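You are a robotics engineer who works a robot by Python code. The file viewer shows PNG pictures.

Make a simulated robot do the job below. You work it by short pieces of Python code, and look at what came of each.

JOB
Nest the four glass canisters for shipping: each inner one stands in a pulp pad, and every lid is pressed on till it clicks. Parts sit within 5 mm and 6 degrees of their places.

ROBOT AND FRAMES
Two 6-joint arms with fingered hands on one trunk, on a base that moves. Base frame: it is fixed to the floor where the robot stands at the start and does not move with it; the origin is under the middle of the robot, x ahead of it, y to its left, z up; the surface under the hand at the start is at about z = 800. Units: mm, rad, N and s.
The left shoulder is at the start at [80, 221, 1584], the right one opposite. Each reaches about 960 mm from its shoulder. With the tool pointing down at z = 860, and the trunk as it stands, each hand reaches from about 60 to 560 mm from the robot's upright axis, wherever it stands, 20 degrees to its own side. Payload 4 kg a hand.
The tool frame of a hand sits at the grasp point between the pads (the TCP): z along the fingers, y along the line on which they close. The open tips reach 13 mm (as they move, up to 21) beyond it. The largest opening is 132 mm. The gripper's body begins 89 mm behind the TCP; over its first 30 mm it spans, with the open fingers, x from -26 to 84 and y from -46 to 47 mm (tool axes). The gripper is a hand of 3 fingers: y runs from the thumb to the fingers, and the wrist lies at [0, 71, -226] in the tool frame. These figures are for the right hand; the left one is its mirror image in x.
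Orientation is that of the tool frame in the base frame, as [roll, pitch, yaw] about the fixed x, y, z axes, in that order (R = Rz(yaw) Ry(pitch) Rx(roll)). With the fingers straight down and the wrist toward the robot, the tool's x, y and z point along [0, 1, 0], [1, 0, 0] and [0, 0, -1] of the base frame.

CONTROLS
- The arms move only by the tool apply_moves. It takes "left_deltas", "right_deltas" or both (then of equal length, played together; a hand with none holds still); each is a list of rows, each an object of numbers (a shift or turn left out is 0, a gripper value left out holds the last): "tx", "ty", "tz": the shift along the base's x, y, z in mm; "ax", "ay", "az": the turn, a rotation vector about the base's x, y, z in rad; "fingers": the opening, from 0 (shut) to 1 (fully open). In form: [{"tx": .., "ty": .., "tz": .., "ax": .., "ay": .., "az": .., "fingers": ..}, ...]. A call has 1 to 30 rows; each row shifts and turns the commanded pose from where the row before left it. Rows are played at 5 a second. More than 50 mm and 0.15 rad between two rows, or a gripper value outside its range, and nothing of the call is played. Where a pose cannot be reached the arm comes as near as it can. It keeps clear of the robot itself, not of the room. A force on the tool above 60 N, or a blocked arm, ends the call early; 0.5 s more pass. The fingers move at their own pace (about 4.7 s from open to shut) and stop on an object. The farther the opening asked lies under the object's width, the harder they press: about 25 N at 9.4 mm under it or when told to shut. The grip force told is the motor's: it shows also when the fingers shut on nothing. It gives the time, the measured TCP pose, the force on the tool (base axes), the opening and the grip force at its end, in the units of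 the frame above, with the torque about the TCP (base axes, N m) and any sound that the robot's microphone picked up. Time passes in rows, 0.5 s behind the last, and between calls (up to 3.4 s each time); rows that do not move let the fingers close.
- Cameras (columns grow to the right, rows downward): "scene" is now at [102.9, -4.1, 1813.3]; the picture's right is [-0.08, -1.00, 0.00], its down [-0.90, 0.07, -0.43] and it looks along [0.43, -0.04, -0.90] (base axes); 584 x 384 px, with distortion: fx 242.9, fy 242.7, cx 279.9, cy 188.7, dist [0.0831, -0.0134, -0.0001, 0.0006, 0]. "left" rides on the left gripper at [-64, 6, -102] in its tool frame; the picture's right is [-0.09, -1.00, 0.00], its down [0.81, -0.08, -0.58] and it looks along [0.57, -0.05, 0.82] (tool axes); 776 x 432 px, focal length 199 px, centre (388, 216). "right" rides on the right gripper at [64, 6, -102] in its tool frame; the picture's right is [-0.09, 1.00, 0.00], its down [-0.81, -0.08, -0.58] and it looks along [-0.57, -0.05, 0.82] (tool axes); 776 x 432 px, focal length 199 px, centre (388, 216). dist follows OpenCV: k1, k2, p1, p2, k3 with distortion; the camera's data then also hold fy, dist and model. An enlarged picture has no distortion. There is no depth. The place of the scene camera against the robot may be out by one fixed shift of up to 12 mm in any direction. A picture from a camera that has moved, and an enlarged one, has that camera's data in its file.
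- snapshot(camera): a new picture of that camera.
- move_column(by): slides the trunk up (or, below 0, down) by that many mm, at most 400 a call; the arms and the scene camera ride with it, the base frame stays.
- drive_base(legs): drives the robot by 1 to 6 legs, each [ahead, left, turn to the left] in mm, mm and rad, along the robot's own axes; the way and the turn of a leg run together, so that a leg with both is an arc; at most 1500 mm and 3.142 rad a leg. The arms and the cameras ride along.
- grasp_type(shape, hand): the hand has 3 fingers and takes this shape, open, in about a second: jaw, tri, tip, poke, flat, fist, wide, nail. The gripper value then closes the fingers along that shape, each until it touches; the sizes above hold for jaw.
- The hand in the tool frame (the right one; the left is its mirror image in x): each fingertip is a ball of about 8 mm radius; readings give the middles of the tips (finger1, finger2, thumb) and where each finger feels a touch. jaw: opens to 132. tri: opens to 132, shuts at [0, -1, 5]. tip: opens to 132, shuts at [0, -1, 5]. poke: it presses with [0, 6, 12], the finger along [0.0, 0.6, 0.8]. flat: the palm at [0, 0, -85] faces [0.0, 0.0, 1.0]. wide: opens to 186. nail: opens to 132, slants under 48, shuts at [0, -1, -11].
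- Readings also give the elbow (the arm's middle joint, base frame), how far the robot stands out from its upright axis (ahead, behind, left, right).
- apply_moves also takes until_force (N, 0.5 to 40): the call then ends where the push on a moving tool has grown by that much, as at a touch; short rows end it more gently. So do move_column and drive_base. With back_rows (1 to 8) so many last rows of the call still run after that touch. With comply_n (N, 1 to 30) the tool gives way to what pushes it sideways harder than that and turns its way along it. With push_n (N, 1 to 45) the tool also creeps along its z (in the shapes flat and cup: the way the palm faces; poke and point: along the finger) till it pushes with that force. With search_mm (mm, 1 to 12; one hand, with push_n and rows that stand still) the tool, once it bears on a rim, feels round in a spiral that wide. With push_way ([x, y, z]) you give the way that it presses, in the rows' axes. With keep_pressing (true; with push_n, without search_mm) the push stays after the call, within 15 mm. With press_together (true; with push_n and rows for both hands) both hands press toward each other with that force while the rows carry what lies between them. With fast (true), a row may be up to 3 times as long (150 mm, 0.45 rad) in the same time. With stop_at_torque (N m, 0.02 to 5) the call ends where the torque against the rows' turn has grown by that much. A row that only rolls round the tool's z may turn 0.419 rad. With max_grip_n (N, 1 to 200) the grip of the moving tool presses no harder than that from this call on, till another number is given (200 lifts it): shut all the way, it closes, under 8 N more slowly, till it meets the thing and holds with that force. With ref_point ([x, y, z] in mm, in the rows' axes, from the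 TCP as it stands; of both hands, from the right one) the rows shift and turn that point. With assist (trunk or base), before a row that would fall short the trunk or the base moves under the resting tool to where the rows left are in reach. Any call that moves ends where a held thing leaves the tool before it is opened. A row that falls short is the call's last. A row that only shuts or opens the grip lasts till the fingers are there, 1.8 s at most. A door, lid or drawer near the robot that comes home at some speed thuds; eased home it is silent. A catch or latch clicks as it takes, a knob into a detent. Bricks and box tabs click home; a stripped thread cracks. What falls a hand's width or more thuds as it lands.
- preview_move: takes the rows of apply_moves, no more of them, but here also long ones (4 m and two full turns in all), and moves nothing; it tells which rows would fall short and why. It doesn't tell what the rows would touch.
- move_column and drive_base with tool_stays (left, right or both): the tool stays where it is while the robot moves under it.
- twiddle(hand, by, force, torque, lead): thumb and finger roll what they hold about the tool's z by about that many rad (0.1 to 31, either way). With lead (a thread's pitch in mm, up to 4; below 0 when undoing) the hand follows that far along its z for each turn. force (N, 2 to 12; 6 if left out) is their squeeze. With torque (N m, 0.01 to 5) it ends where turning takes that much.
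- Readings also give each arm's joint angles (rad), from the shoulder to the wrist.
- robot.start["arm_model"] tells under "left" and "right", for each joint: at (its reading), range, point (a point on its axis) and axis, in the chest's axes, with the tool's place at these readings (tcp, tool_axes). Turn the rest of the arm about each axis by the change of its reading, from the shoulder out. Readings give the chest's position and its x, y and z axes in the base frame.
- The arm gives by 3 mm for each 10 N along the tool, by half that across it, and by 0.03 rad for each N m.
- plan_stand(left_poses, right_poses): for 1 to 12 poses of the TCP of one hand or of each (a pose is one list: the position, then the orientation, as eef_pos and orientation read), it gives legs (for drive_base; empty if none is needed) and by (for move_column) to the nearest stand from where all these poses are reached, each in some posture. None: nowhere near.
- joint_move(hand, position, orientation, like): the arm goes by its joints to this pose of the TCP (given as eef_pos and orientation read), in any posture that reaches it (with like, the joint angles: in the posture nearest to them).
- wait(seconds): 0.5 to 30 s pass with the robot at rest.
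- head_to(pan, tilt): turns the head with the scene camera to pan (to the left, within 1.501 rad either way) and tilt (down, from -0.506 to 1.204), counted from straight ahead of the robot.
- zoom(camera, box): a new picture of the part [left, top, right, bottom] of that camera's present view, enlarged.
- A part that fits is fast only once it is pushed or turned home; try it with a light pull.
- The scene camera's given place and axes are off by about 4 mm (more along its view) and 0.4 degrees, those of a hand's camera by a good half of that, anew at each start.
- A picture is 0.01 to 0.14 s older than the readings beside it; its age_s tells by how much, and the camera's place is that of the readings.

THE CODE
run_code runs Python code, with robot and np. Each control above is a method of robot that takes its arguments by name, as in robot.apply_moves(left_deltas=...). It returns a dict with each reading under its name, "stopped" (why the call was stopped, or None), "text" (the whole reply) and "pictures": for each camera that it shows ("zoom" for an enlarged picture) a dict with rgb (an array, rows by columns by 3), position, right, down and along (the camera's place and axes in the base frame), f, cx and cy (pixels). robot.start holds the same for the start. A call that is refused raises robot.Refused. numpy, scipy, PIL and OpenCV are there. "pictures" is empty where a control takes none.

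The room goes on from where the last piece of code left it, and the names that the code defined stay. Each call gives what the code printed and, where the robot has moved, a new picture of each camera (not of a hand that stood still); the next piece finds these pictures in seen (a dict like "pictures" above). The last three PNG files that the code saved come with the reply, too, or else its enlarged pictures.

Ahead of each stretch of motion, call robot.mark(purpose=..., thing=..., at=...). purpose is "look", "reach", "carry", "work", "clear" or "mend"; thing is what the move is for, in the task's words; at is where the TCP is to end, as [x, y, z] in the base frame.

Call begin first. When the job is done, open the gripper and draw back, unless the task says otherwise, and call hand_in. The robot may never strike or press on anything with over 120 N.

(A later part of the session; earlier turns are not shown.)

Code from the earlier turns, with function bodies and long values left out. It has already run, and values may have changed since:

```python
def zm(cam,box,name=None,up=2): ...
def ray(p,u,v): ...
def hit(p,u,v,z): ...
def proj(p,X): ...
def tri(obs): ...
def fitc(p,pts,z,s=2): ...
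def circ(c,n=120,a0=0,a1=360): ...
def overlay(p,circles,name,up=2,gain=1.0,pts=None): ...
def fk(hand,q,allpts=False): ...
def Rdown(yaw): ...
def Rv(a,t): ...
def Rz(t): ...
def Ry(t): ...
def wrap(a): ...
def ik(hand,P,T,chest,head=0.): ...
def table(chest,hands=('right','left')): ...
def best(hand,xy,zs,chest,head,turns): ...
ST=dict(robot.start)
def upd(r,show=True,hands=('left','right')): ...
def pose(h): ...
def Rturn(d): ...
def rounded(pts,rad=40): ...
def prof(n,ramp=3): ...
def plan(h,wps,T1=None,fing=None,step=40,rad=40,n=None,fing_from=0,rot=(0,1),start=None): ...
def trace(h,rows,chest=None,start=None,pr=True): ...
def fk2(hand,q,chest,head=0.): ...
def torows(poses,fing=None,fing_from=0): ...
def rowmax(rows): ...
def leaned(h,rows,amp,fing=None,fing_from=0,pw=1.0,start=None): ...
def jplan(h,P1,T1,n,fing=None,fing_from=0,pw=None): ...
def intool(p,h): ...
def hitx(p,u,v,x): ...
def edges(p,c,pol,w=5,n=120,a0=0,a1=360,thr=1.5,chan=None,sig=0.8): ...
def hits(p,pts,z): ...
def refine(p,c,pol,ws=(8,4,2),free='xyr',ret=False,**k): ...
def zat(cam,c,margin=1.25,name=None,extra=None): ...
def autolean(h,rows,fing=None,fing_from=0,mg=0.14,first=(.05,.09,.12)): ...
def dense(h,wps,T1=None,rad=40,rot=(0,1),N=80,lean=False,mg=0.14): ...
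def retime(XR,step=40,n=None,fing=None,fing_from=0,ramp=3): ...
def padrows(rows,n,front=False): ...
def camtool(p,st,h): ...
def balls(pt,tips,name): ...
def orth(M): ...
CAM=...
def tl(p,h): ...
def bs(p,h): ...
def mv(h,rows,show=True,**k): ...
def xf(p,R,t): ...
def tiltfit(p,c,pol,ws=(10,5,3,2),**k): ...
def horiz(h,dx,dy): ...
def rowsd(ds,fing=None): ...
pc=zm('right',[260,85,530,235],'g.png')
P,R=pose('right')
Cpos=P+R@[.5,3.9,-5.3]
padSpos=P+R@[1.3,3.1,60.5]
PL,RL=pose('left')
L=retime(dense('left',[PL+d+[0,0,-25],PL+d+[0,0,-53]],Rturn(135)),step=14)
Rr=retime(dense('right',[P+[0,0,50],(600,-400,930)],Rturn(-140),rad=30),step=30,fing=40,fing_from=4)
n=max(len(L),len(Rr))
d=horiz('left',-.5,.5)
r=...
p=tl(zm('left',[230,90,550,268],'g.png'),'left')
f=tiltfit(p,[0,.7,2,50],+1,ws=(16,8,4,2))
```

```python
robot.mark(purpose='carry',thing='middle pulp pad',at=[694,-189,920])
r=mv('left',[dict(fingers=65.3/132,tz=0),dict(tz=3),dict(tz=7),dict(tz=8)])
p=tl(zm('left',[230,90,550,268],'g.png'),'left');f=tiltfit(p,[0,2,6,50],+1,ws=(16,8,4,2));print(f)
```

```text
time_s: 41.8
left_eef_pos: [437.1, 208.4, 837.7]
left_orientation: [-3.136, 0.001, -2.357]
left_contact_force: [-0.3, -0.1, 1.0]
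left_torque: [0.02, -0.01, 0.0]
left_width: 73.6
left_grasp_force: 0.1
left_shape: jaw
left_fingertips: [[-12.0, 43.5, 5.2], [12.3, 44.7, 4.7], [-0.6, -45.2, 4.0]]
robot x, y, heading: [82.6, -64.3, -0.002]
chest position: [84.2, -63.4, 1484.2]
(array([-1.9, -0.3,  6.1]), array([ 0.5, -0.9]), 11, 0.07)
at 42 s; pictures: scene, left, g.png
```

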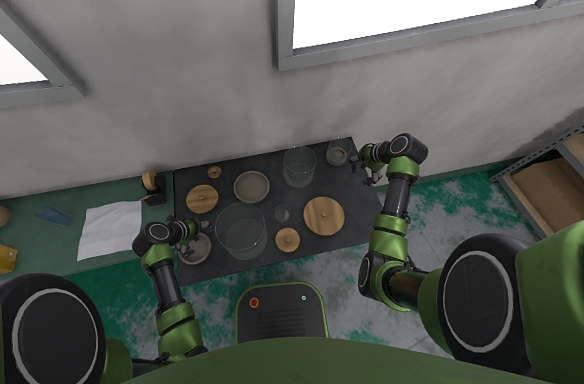

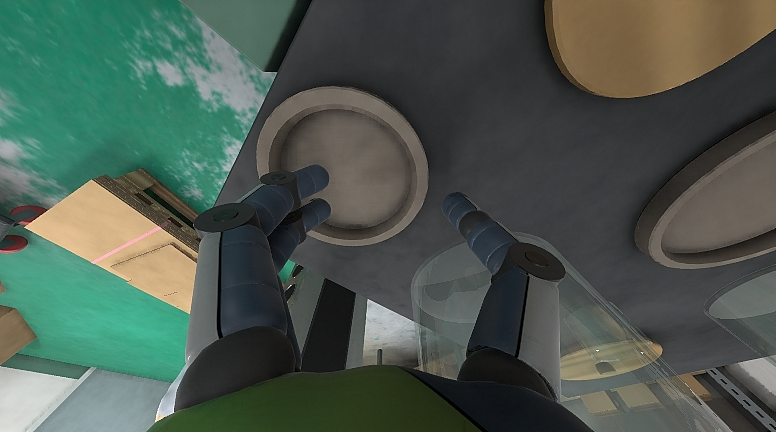

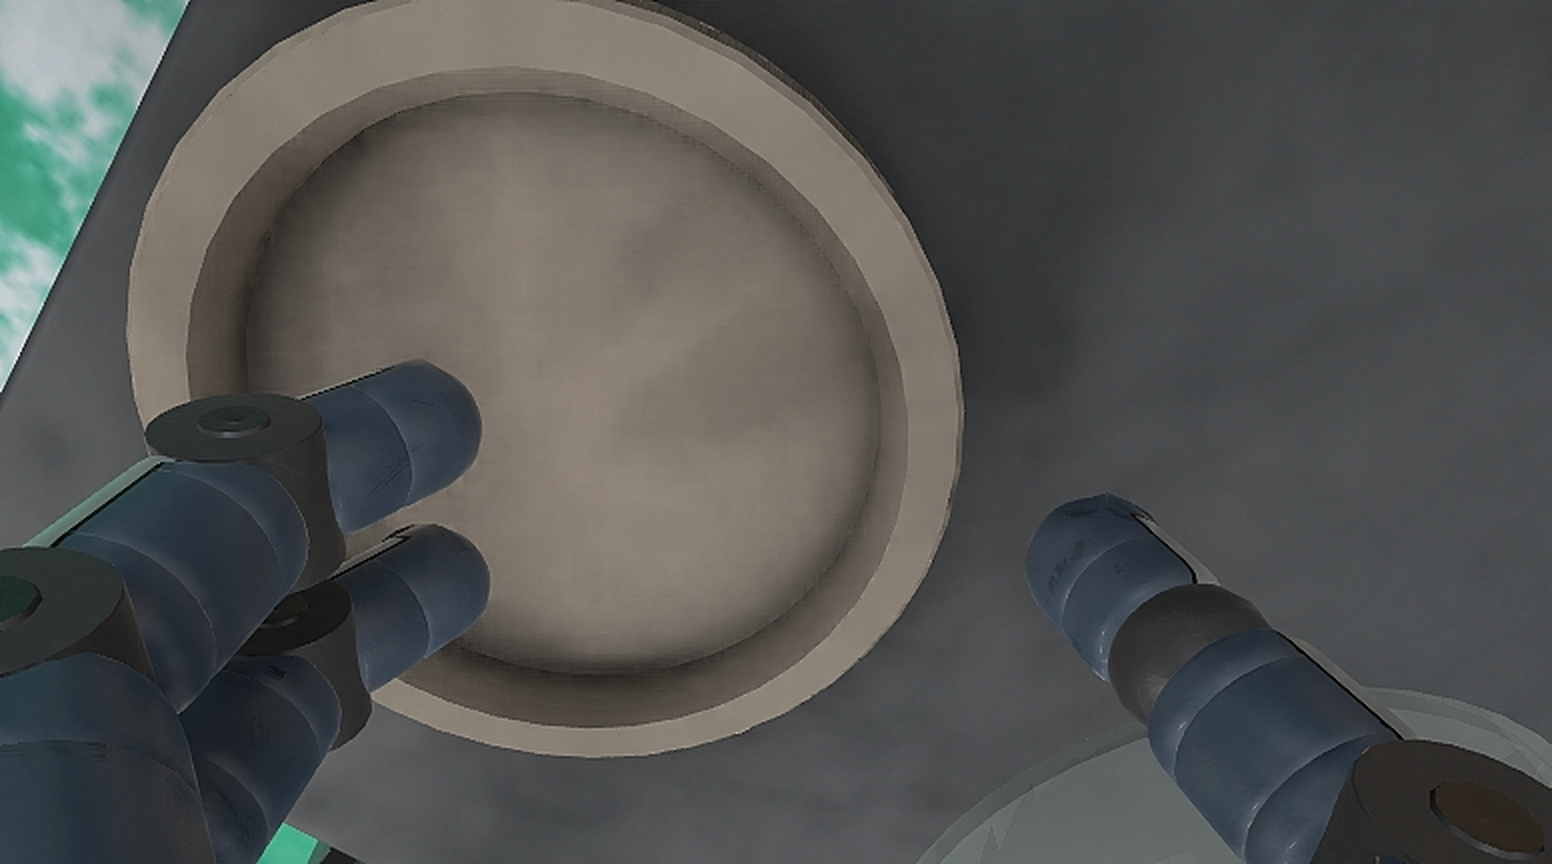

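```python
print(fitc(p,[(188,370),(520,67),(907,420),(600,728)],24))
f=tiltfit(p,[0,30,24,50],+1,ws=(16,8,4,2));print(f)
PL,RL=pose('left');d=horiz('left',f[0][0],f[0][1]-1.3)
robot.mark(purpose='mend',thing='middle pulp pad',at=[float(x) for x in PL+d+[0,0,-19]])
L=retime(dense('left',[PL+d+[0,0,0],PL+d+[0,0,-8]],Rturn(135),rad=5),step=9,fing=52)
r=mv('left',L)
p=tl(zm('left',[230,90,550,268],'g.png'),'left');f=tiltfit(p,[0,1.3,16,50],+1,ws=(16,8,4,2));print(f)
```

```text
[2.10e+00 2.92e+01 1.01e+02 1.00e-01]
(array([ 1.5, 29. , 22.8]), array([-0.3,  0.1]), 153, 0.043)
time_s: 43.8
left_eef_pos: [416.6, 225.9, 829.6]
left_orientation: [3.134, 0.0, -2.355]
left_contact_force: [0.2, -0.1, -0.1]
left_torque: [0.03, -0.01, 0.01]
left_width: 51.9
left_grasp_force: 0.1
left_shape: jaw
left_fingertips: [[-12.2, 33.7, 4.6], [11.3, 34.7, 5.0], [0.2, -35.2, 3.8]]
robot x, y, heading: [82.6, -64.3, -0.002]
chest position: [84.2, -63.4, 1484.3]
(array([-0.4,  2.2, 16. ]), array([0.4, 0.1]), 145, 0.047)
at 44 s; pictures: scene, left, g.png
```

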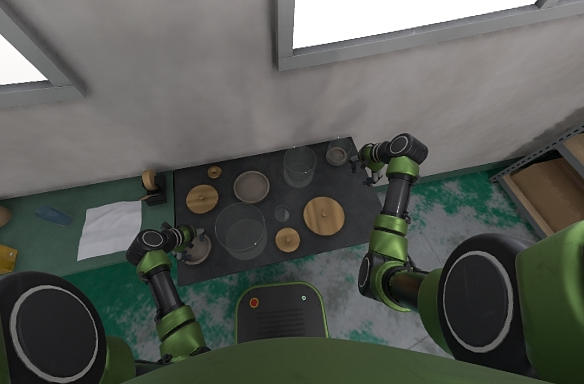

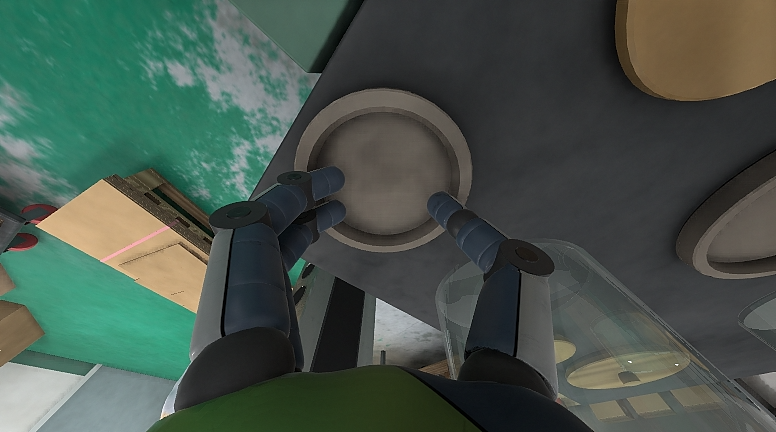

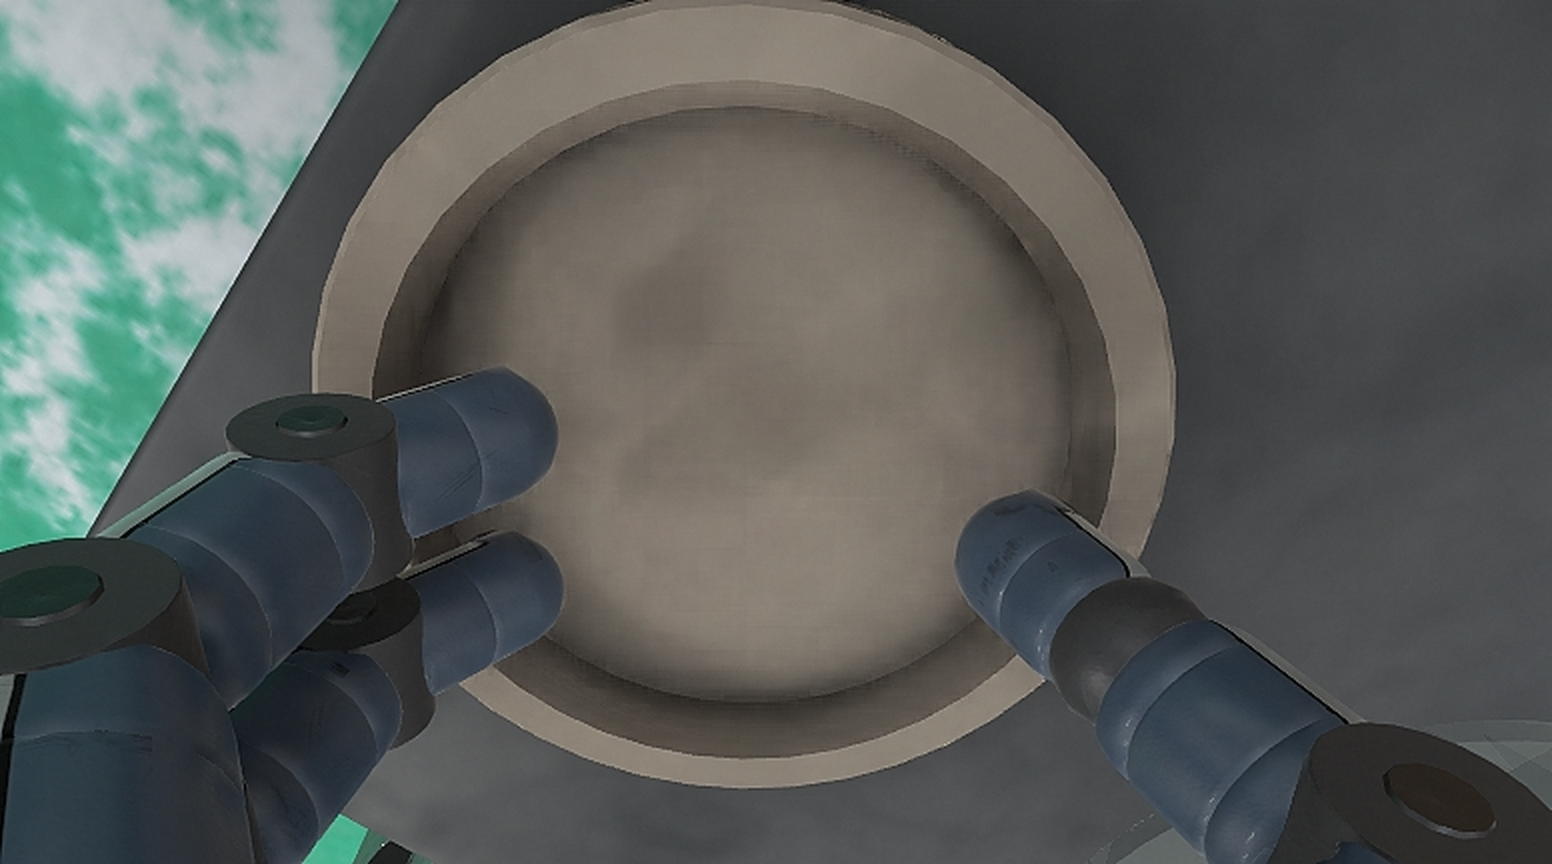

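```python
CAM['left']=(np.array([-65.5,5.1,-104.8]),CAM['left'][1])
d=horiz('left',-.4,.8)
r=mv('left',rowsd([d+[0,0,-4],[0,0,-4],[0,0,-2.5],[0,0,-1.2],[0,0,-1],[0,0,-1],[0,0,-1],[0,0,-1]]),until_force=1.8)
if r['stopped']:
    r=mv('left',[dict(fingers=64/132)])
p=tl(zm('left',[230,90,550,268],'g.png'),'left');f=tiltfit(p,[0,1.3,1,50],+1,ws=(16,8,4,2));print(f)
```

```text
time_s: 45.5
left_eef_pos: [417.1, 227.4, 819.5]
left_orientation: [3.134, 0.0, -2.355]
left_contact_force: [-0.5, 0.8, 2.8]
left_torque: [-0.04, -0.07, -0.02]
left_width: 51.7
left_grasp_force: 0.2
left_shape: jaw
left_fingertips: [[-12.2, 33.7, 4.6], [11.3, 34.7, 5.0], [0.2, -35.2, 3.8]]
left_touch: [-, -, [0.0, -37.6, 14.1]]
robot x, y, heading: [82.6, -64.3, -0.002]
chest position: [84.0, -63.4, 1484.3]
stopped in row 6 (left hand): the force on the tool changed by as much as was asked; the commanded pose now lies on the row's line, as far along as the tool got
time_s: 46.9
left_eef_pos: [415.9, 226.8, 819.3]
left_orientation: [3.138, -0.001, -2.355]
left_contact_force: [1.2, 0.4, 2.7]
left_mean force: [-0.01, 0.2, 1.49]
left_torque: [-0.1, -0.06, 0.01]
left_width: 60.5
left_grasp_force: 0.0
left_shape: jaw
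left_fingertips: [[-11.7, 38.5, 5.2], [12.0, 37.0, 5.1], [0.1, -39.8, 4.4]]
left_touch: [[-15.5, 44.1, 8.8], [16.0, 43.9, 9.2], [3.7, -46.9, 7.4]]
robot x, y, heading: [82.6, -64.3, -0.002]
chest position: [84.1, -63.6, 1484.3]
(array([-1.3, -0.1,  2.4]), array([0.1, 0.1]), 147, 0.044)
at 47 s; pictures: scene, left, g.png
```

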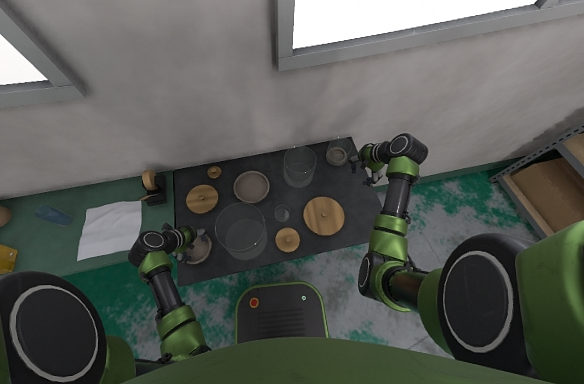

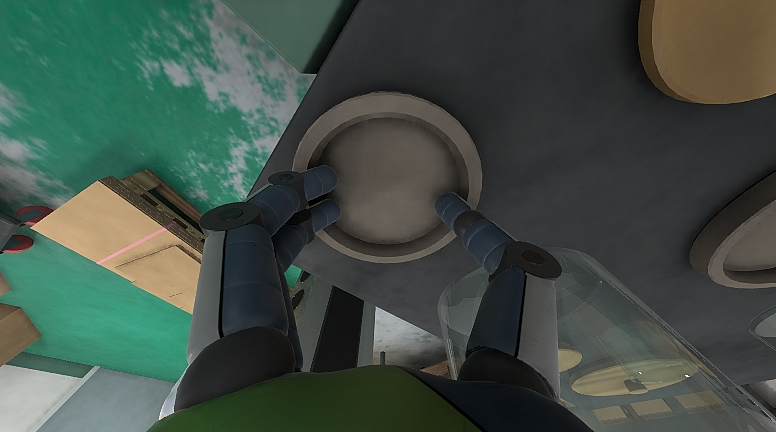

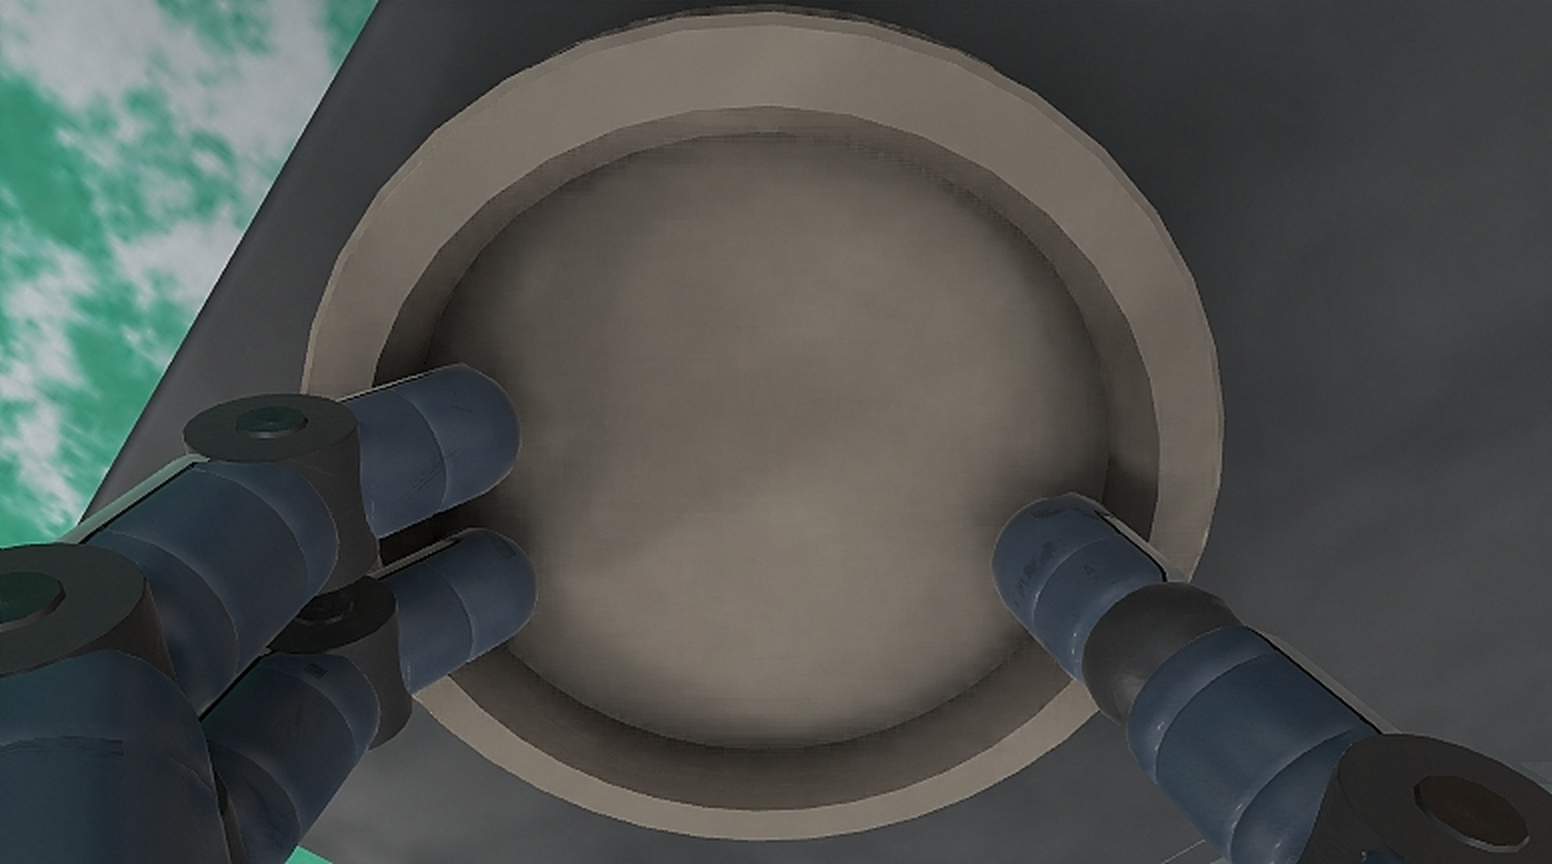

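```python
robot.mark(purpose='carry',thing='middle pulp pad',at=[695,-188,920])
r=mv('left',[dict(tz=3),dict(tz=7),dict(tz=8)])
p=tl(zm('left',[230,90,550,268],'g.png'),'left');f=tiltfit(p,[-1,0,2,50],+1,ws=(16,8,4,2));print(f)
if f[2]>110 and f[0][2]<4 and np.abs(f[1]).max()<3:
    rows=retime(dense('left',[(470,225,910),(650,160,965),(695.5,-188.5,965)],Rturn(122),rad=120),step=42)
    trace('left',rows);t=robot.preview_move(left_deltas=rows)['text'];print(t)
    if t.startswith('every'):
        r=mv('left',rows)
        p=tl(zm('left',[220,60,560,249],'g.png'),'left');f=tiltfit(p,[-1,0,2,50],+1,ws=(16,8,4,2));print(f)
```

```text
time_s: 48.1
left_eef_pos: [418.1, 227.1, 834.6]
left_orientation: [3.134, 0.0, -2.356]
left_contact_force: [-0.3, 1.0, -0.1]
left_torque: [0.05, -0.02, -0.01]
left_width: 60.3
left_grasp_force: 0.0
left_shape: jaw
left_fingertips: [[-11.7, 38.5, 5.2], [11.4, 40.5, 5.3], [0.1, -37.6, 3.7]]
robot x, y, heading: [82.6, -64.3, -0.002]
chest position: [84.1, -63.4, 1484.3]
(array([-3.2,  1.9,  3.2]), array([  0.5, -11.4]), 45, 0.113)
at 48 s; pictures: scene, left, g.png
```

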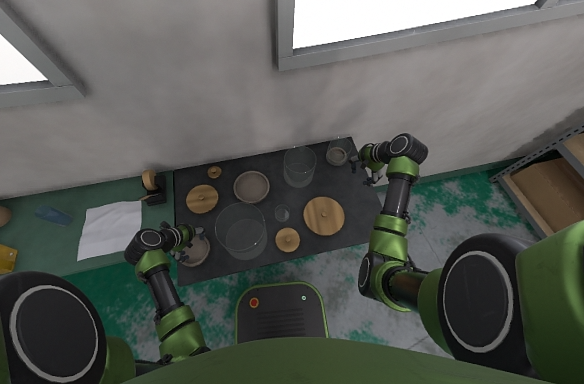

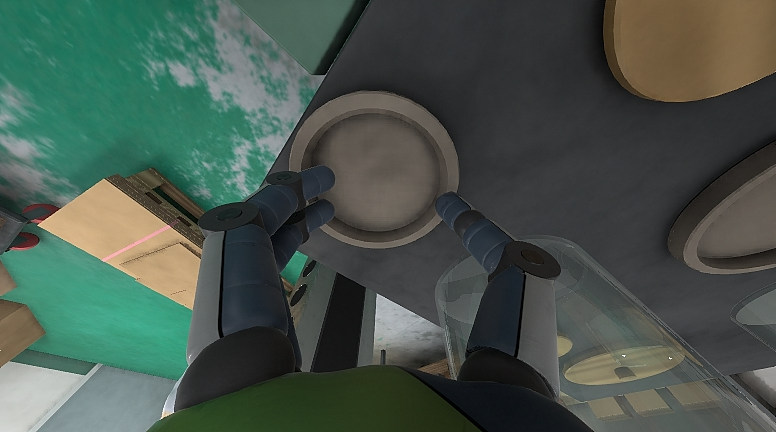

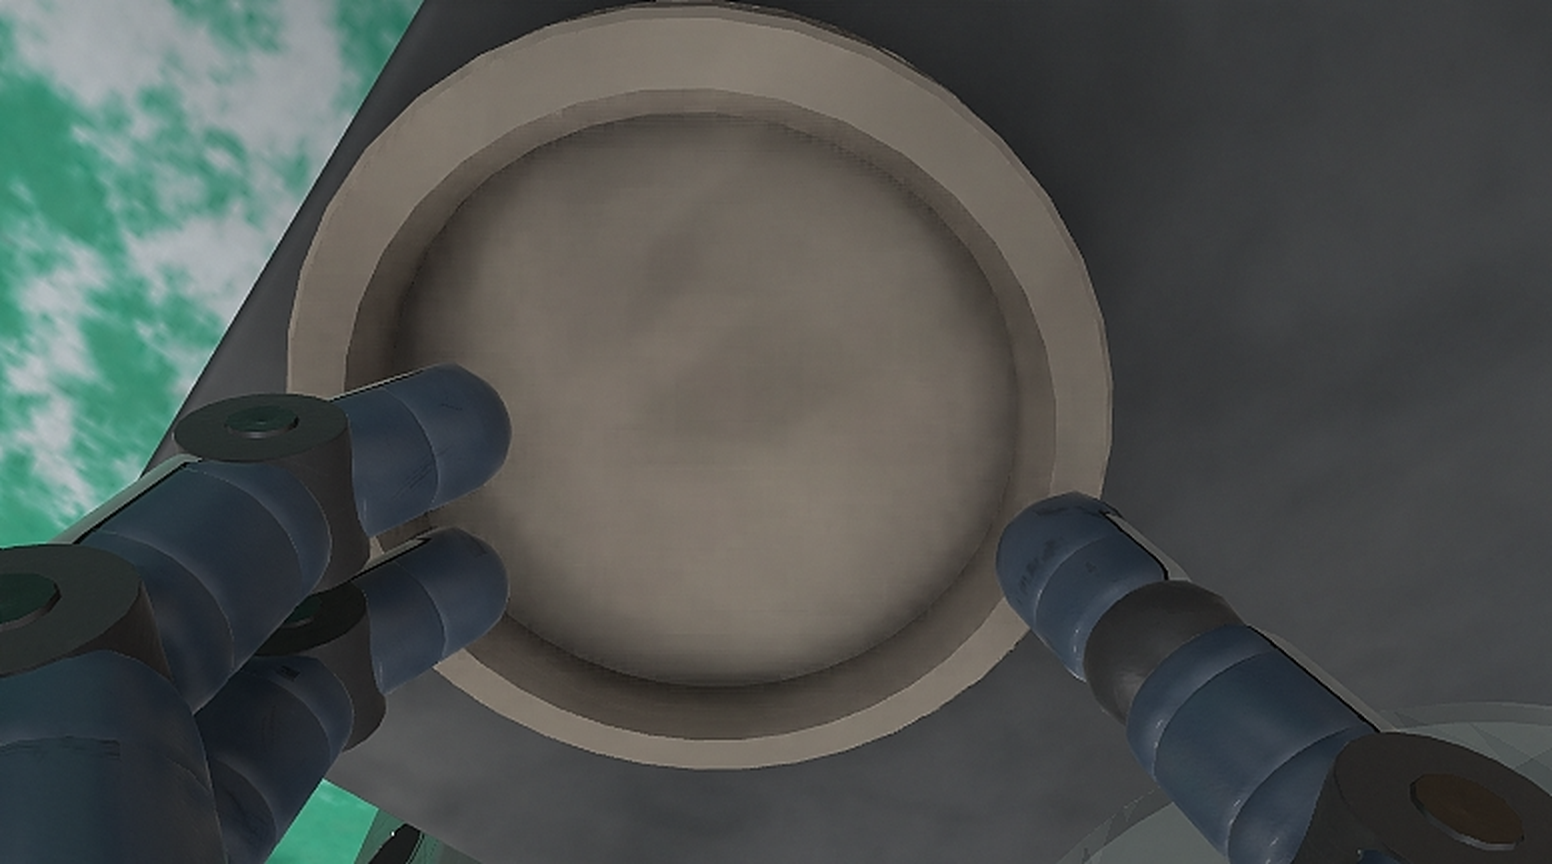

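```python
f=tiltfit(p,[0,7,19,50],+1,ws=(16,8,4,2));print(f)
PL,RL=pose('left');d=horiz('left',f[0][0],f[0][1]-0.5);dz=f[0][2]-1.3
robot.mark(purpose='mend',thing='middle pulp pad',at=[float(x) for x in PL+d+[0,0,-dz]])
rows=rowsd([d*w for w in np.diff(np.r_[0,prof(11)])],fing=131)
r=mv('left',rows)
p=tl(zm('left',[230,90,550,268],'g.png'),'left');f=tiltfit(p,[0,.5,19,50],+1,ws=(16,8,4,2));print(f)
```

```text
(array([-0.1,  8.4, 19.2]), array([0.4, 0.1]), 149, 0.05)
time_s: 51.1
left_eef_pos: [411.6, 232.6, 836.1]
left_orientation: [3.134, 0.0, -2.356]
left_contact_force: [-0.6, 0.6, -0.2]
left_torque: [0.01, 0.05, -0.02]
left_width: 130.2
left_grasp_force: 0.0
left_shape: jaw
left_fingertips: [[-11.6, 74.2, 5.4], [11.6, 73.1, 4.6], [-0.5, -73.5, 4.5]]
robot x, y, heading: [82.6, -64.3, -0.002]
chest position: [84.2, -63.4, 1484.3]
(array([-0.7, -0.7, 19.5]), array([0.4, 0.1]), 180, 0.006)
at 51 s; pictures: scene, left, g.png
```

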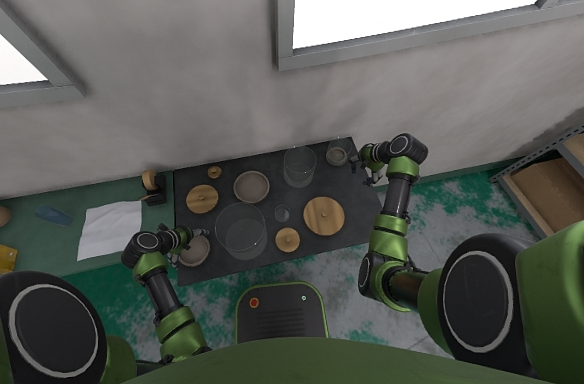

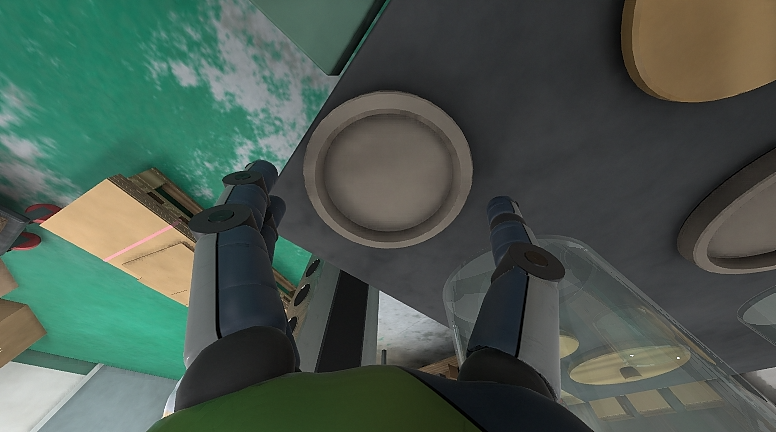

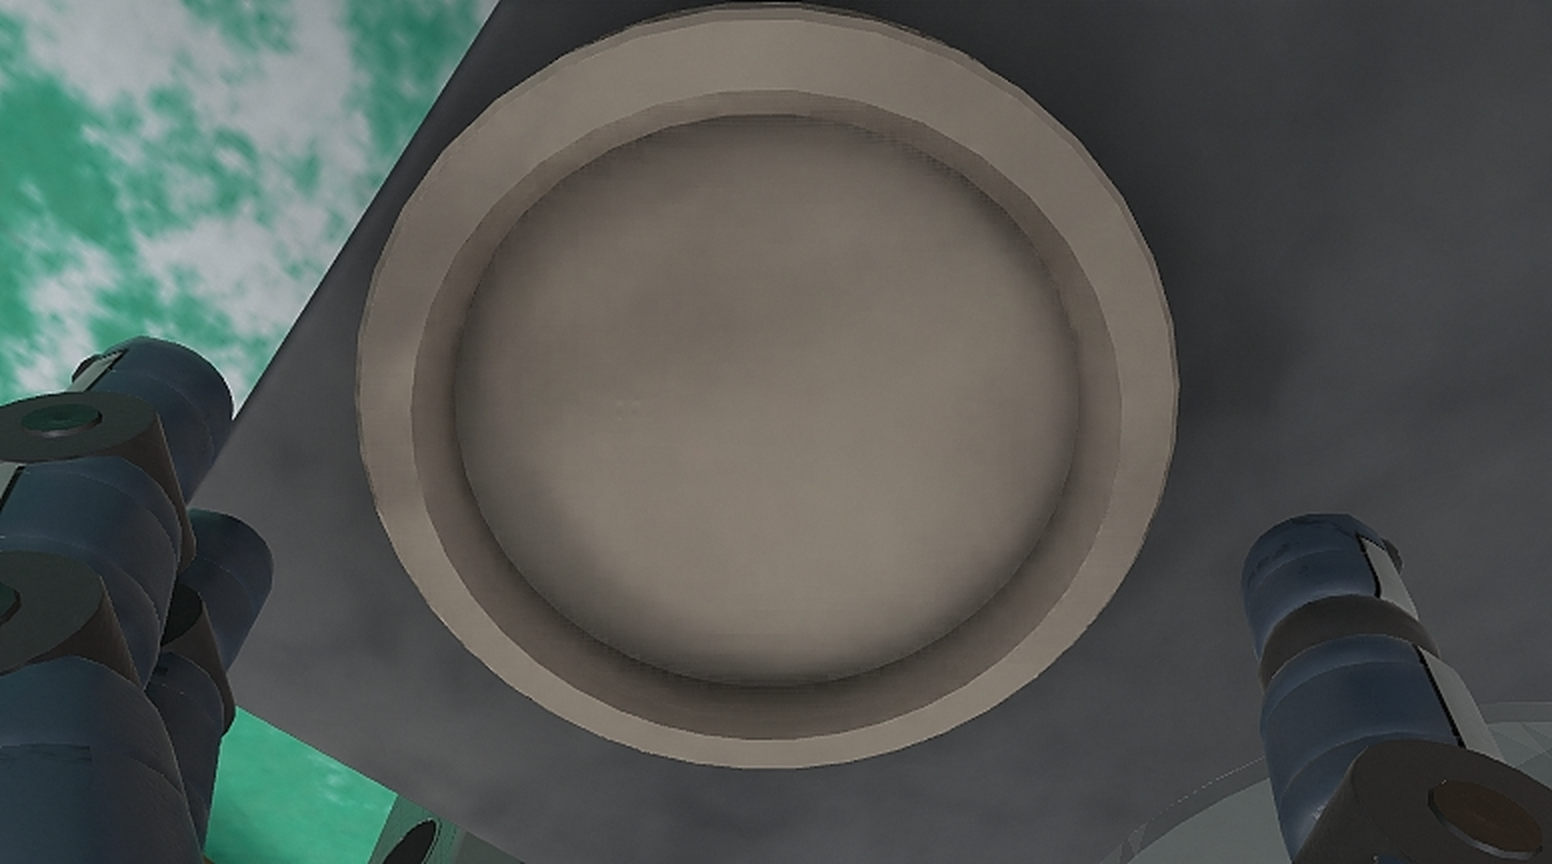

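```python
d=horiz('left',-.6,-.9)
r=mv('left',rowsd([d+[0,0,-5],[0,0,-8],[0,0,-4],[0,0,-1.6]])+[dict(fingers=105/132)],max_grip_n=8)
p=tl(zm('left',[230,85,550,263],'g.png'),'left');f=tiltfit(p,[0,.5,1,50],+1,ws=(16,8,4,2));print(f)
if 110<ST['left_width']<120 and ST['left_grasp_force']>3:
    robot.mark(purpose='carry',thing='middle pulp pad',at=[695,-188,943])
    r=mv('left',[dict(tz=4),dict(tz=8),dict(tz=8)])
    p=tl(zm('left',[230,85,550,263],'g.png'),'left');f=tiltfit(p,[0,.5,1,50],+1,ws=(16,8,4,2));print(f)
```

```text
time_s: 53.1
left_eef_pos: [412.6, 232.5, 818.2]
left_orientation: [3.133, 0.0, -2.356]
left_contact_force: [-0.8, 0.0, 0.4]
left_torque: [0.04, 0.03, -0.03]
left_width: 111.9
left_grasp_force: 7.6
left_shape: jaw
left_fingertips: [[-12.3, 63.2, 5.8], [12.3, 63.1, 4.6], [0.5, -62.9, 4.0]]
left_touch: [[-10.5, 57.1, 6.3], [10.4, 57.9, 5.0], [-0.9, -56.9, 2.5]]
robot x, y, heading: [82.6, -64.3, -0.002]
chest position: [84.2, -63.5, 1484.3]
(array([0.1, 1.3, 1.1]), array([0.6, 0.2]), 160, 0.044)
time_s: 54.2
left_eef_pos: [413.2, 232.4, 836.2]
left_orientation: [3.134, 0.0, -2.356]
left_contact_force: [0.6, 0.3, -0.3]
left_torque: [-0.04, -0.02, 0.0]
left_width: 111.9
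left_grasp_force: 8.2
left_shape: jaw
left_fingertips: [[-12.3, 63.2, 5.8], [12.3, 63.1, 4.6], [0.5, -62.9, 4.0]]
left_touch: [[-10.1, 57.2, 6.1], [9.9, 57.9, 5.0], [-0.8, -57.2, 2.8]]
robot x, y, heading: [82.6, -64.3, -0.002]
chest position: [84.2, -63.4, 1484.3]
(array([0. , 1.3, 1.1]), array([0.6, 0.7]), 160, 0.005)
at 54 s; pictures: scene, left, g.png
```

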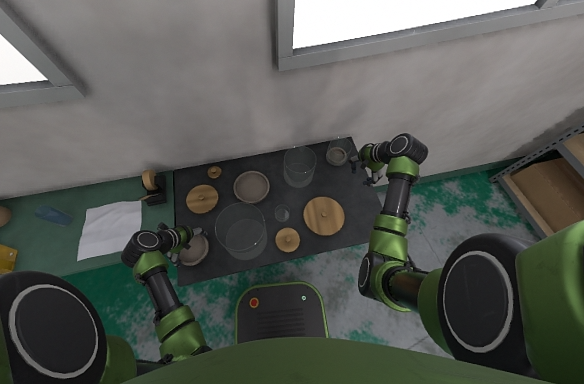

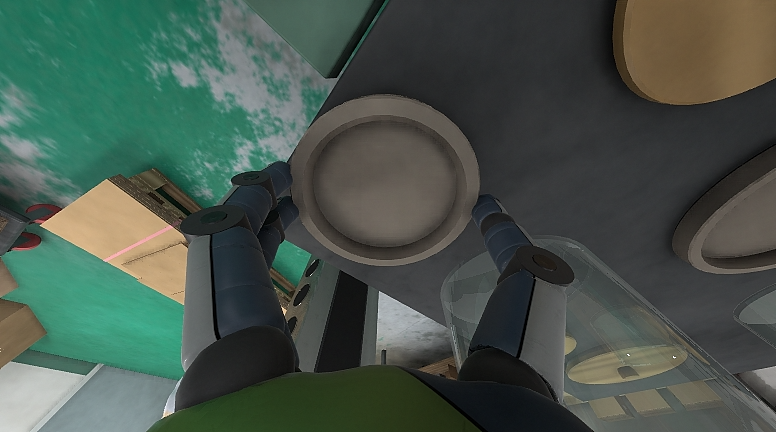

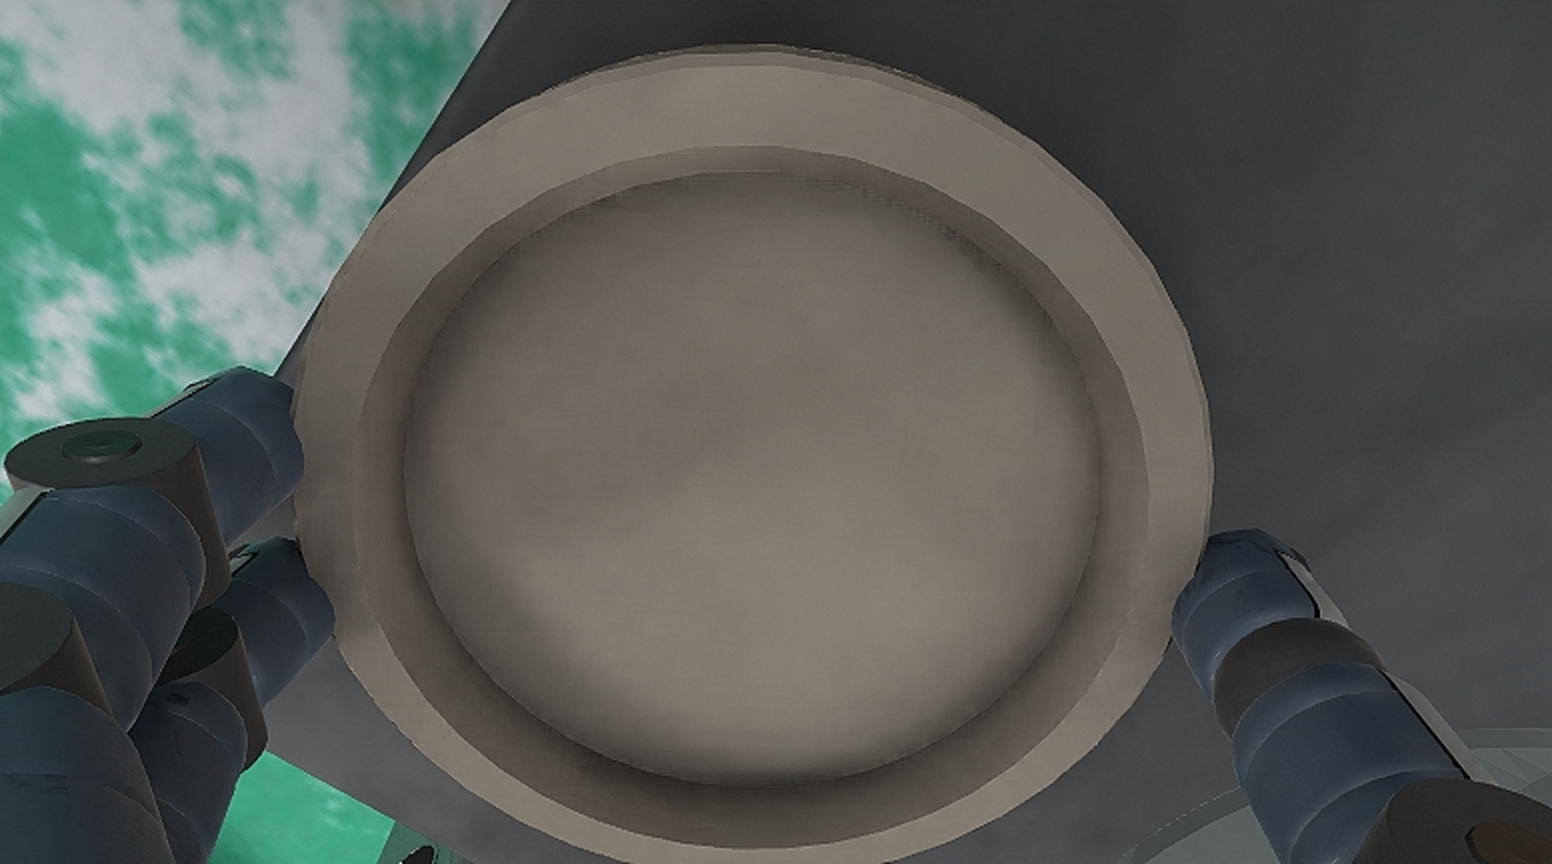

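```python
rows=retime(dense('left',[(470,230,910),(650,165,965),(695.5,-188.5,965)],Rturn(122),rad=120),step=45)
trace('left',rows);t=robot.preview_move(left_deltas=rows)['text'];print(t)
if t.startswith('every'):
    r=mv('left',rows)
    p=tl(zm('left',[210,65,570,265],'g.png'),'left');f=tiltfit(p,[0,1.3,1,50],+1,ws=(8,4,2));print(f)
```

```text
17 rows, margins [0.62 0.59 0.55 0.51 0.5  0.51 0.52 0.55 0.59 0.64 0.6  0.55 0.5  0.47
 0.44 0.42 0.42]
every row is in reach
left fingertips at the last pose, as now bent (base frame): [[672.0, -128.0, 959.0], [651.0, -141.0, 960.0], [728.0, -242.0, 962.0]]
time_s: 58.8
left_eef_pos: [694.6, -186.6, 964.6]
left_orientation: [-3.141, -0.005, -2.583]
left_contact_force: [0.1, 0.5, 0.2]
left_torque: [0.0, -0.01, 0.0]
left_width: 111.9
left_grasp_force: 8.0
left_shape: jaw
left_fingertips: [[-12.3, 63.2, 5.8], [12.3, 63.1, 4.6], [0.5, -62.9, 4.0]]
left_touch: [[-10.0, 57.2, 6.1], [10.2, 57.7, 4.4], [-0.7, -56.8, 3.3]]
robot x, y, heading: [82.6, -64.3, -0.002]
chest position: [86.4, -62.9, 1484.1]
(array([0.3, 1.3, 1.1]), array([0.7, 0.1]), 113, 0.025)
at 59 s; pictures: scene, left, g.png
```

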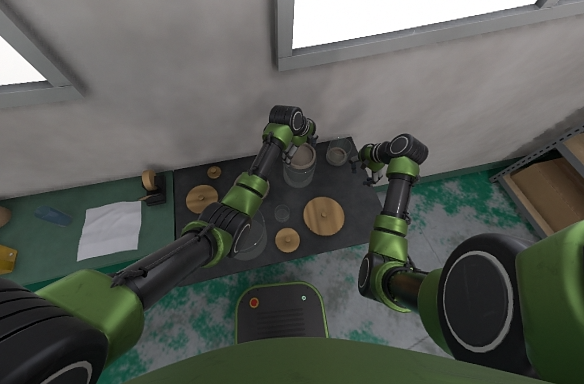

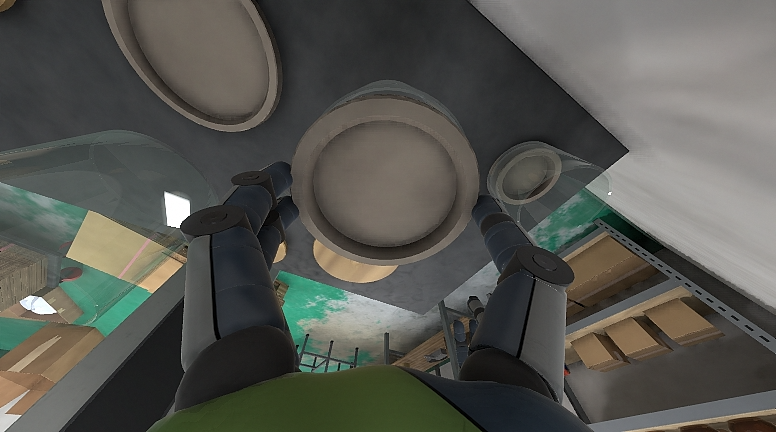

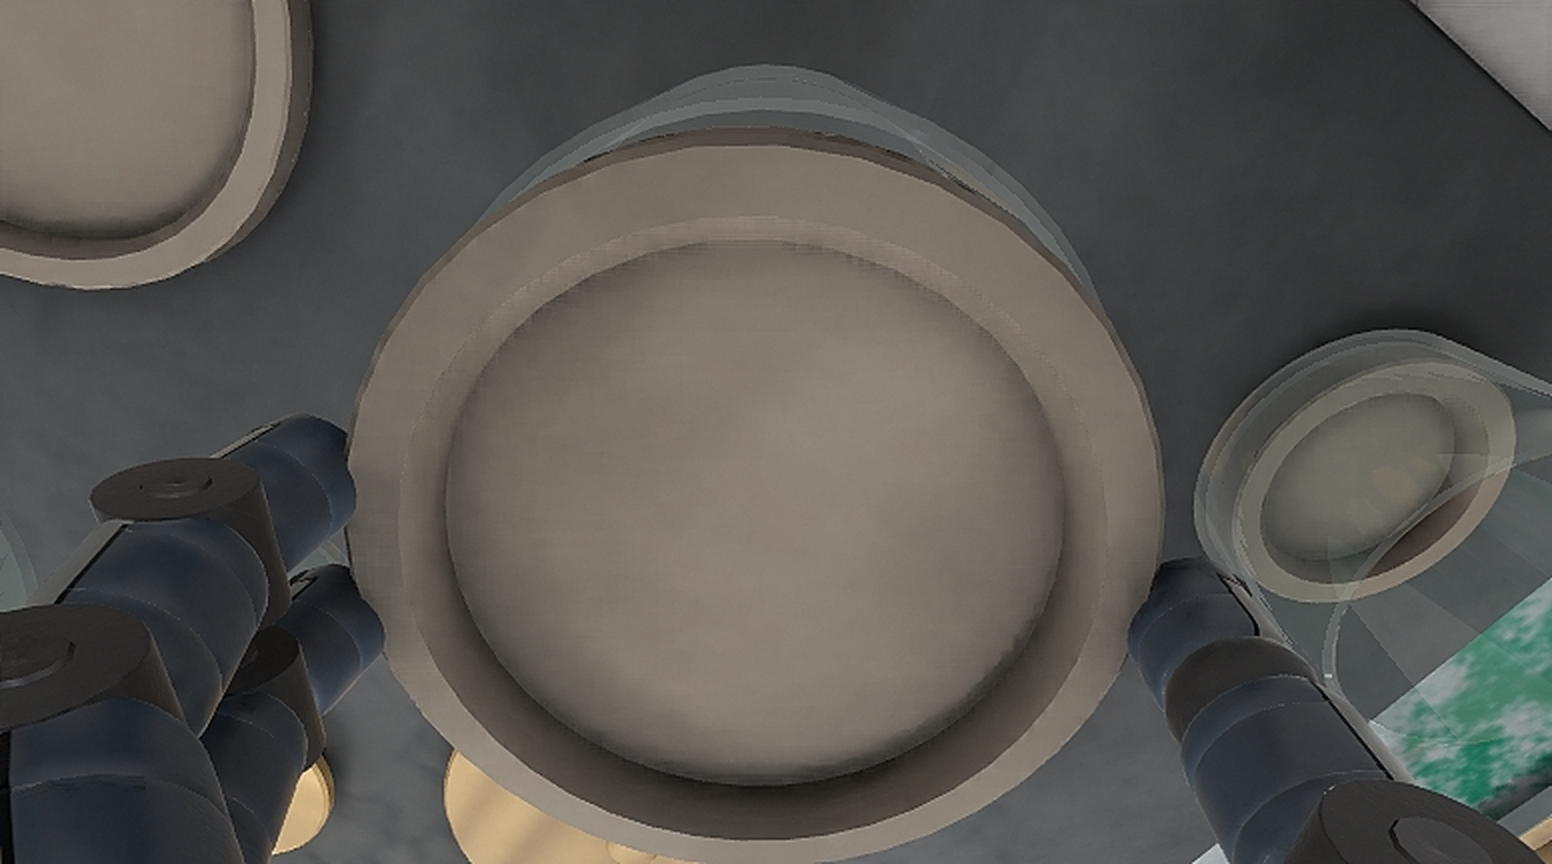

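```python
pts=[(485,215),(530,168),(590,127),(940,130),(1000,175),(1060,235),(1095,295)]
for z in (29,33,37): print(z,fitc(p,pts,z))
p2=tl(zm('left',[305,70,480,167]),'left')
a0=fitc(p,pts,33)
a=refine(p2,[a0[0]+63-a0[2]/2,a0[1],33,63],-1,ws=(10,6,3,2),a0=110,a1=250,thr=.6,free='xyz');print('rim',a)
b=refine(p2,[*a[0][:3],60],+1,ws=(4,3,2),a0=130,a1=230,thr=.6,free='xy');print('in',b)
c=refine(p2,[*a[0][:2],161,63],-1,ws=(10,6,3,2),a0=155,a1=205,thr=.6,free='xy');print('foot',c)
overlay(p2,[a[0],b[0],c[0]],'o.png',gain=1.8)
sc=zat('scene',[679.6,-187.7,950,63],extra=[679.6,-187.7,800,63],name='s.png',margin=1.2)
print('scene rim',refine(sc,[679.6,-187.7,924,62.5],-1,ws=(6,3,2),a0=100,a1=240,free='xy',thr=.6),[refine(sc,[679.6,-187.7,z,49.5],+1,ws=(10,6,3,2),thr=.6) for z in (954,956)])
```

```text
29 [-2.300e+00 -1.000e-01  1.179e+02  2.000e-01]
33 [ -0.4  -0.2 121.5   0.2]
37 [  1.4  -0.4 125.    0.2]
rim (array([ 1.6, -0.7, 37.7, 63. ]), (73, 0.04))
in (array([ 1.7, -0.7, 37.7, 60. ]), (75, 0.03))
foot (array([  1.4,  -0.5, 161. ,  63. ]), (101, 0.06))
scene rim (array([ 679.5, -187.6,  924. ,   62.5]), (117, 0.06)) [(array([ 683.8, -185.9,  954. ,   50.2]), (77, 0.15)), (array([ 682.5, -185.6,  956. ,   50. ]), (75, 0.14))]
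at 59 s; pictures: o.png, s.png
```

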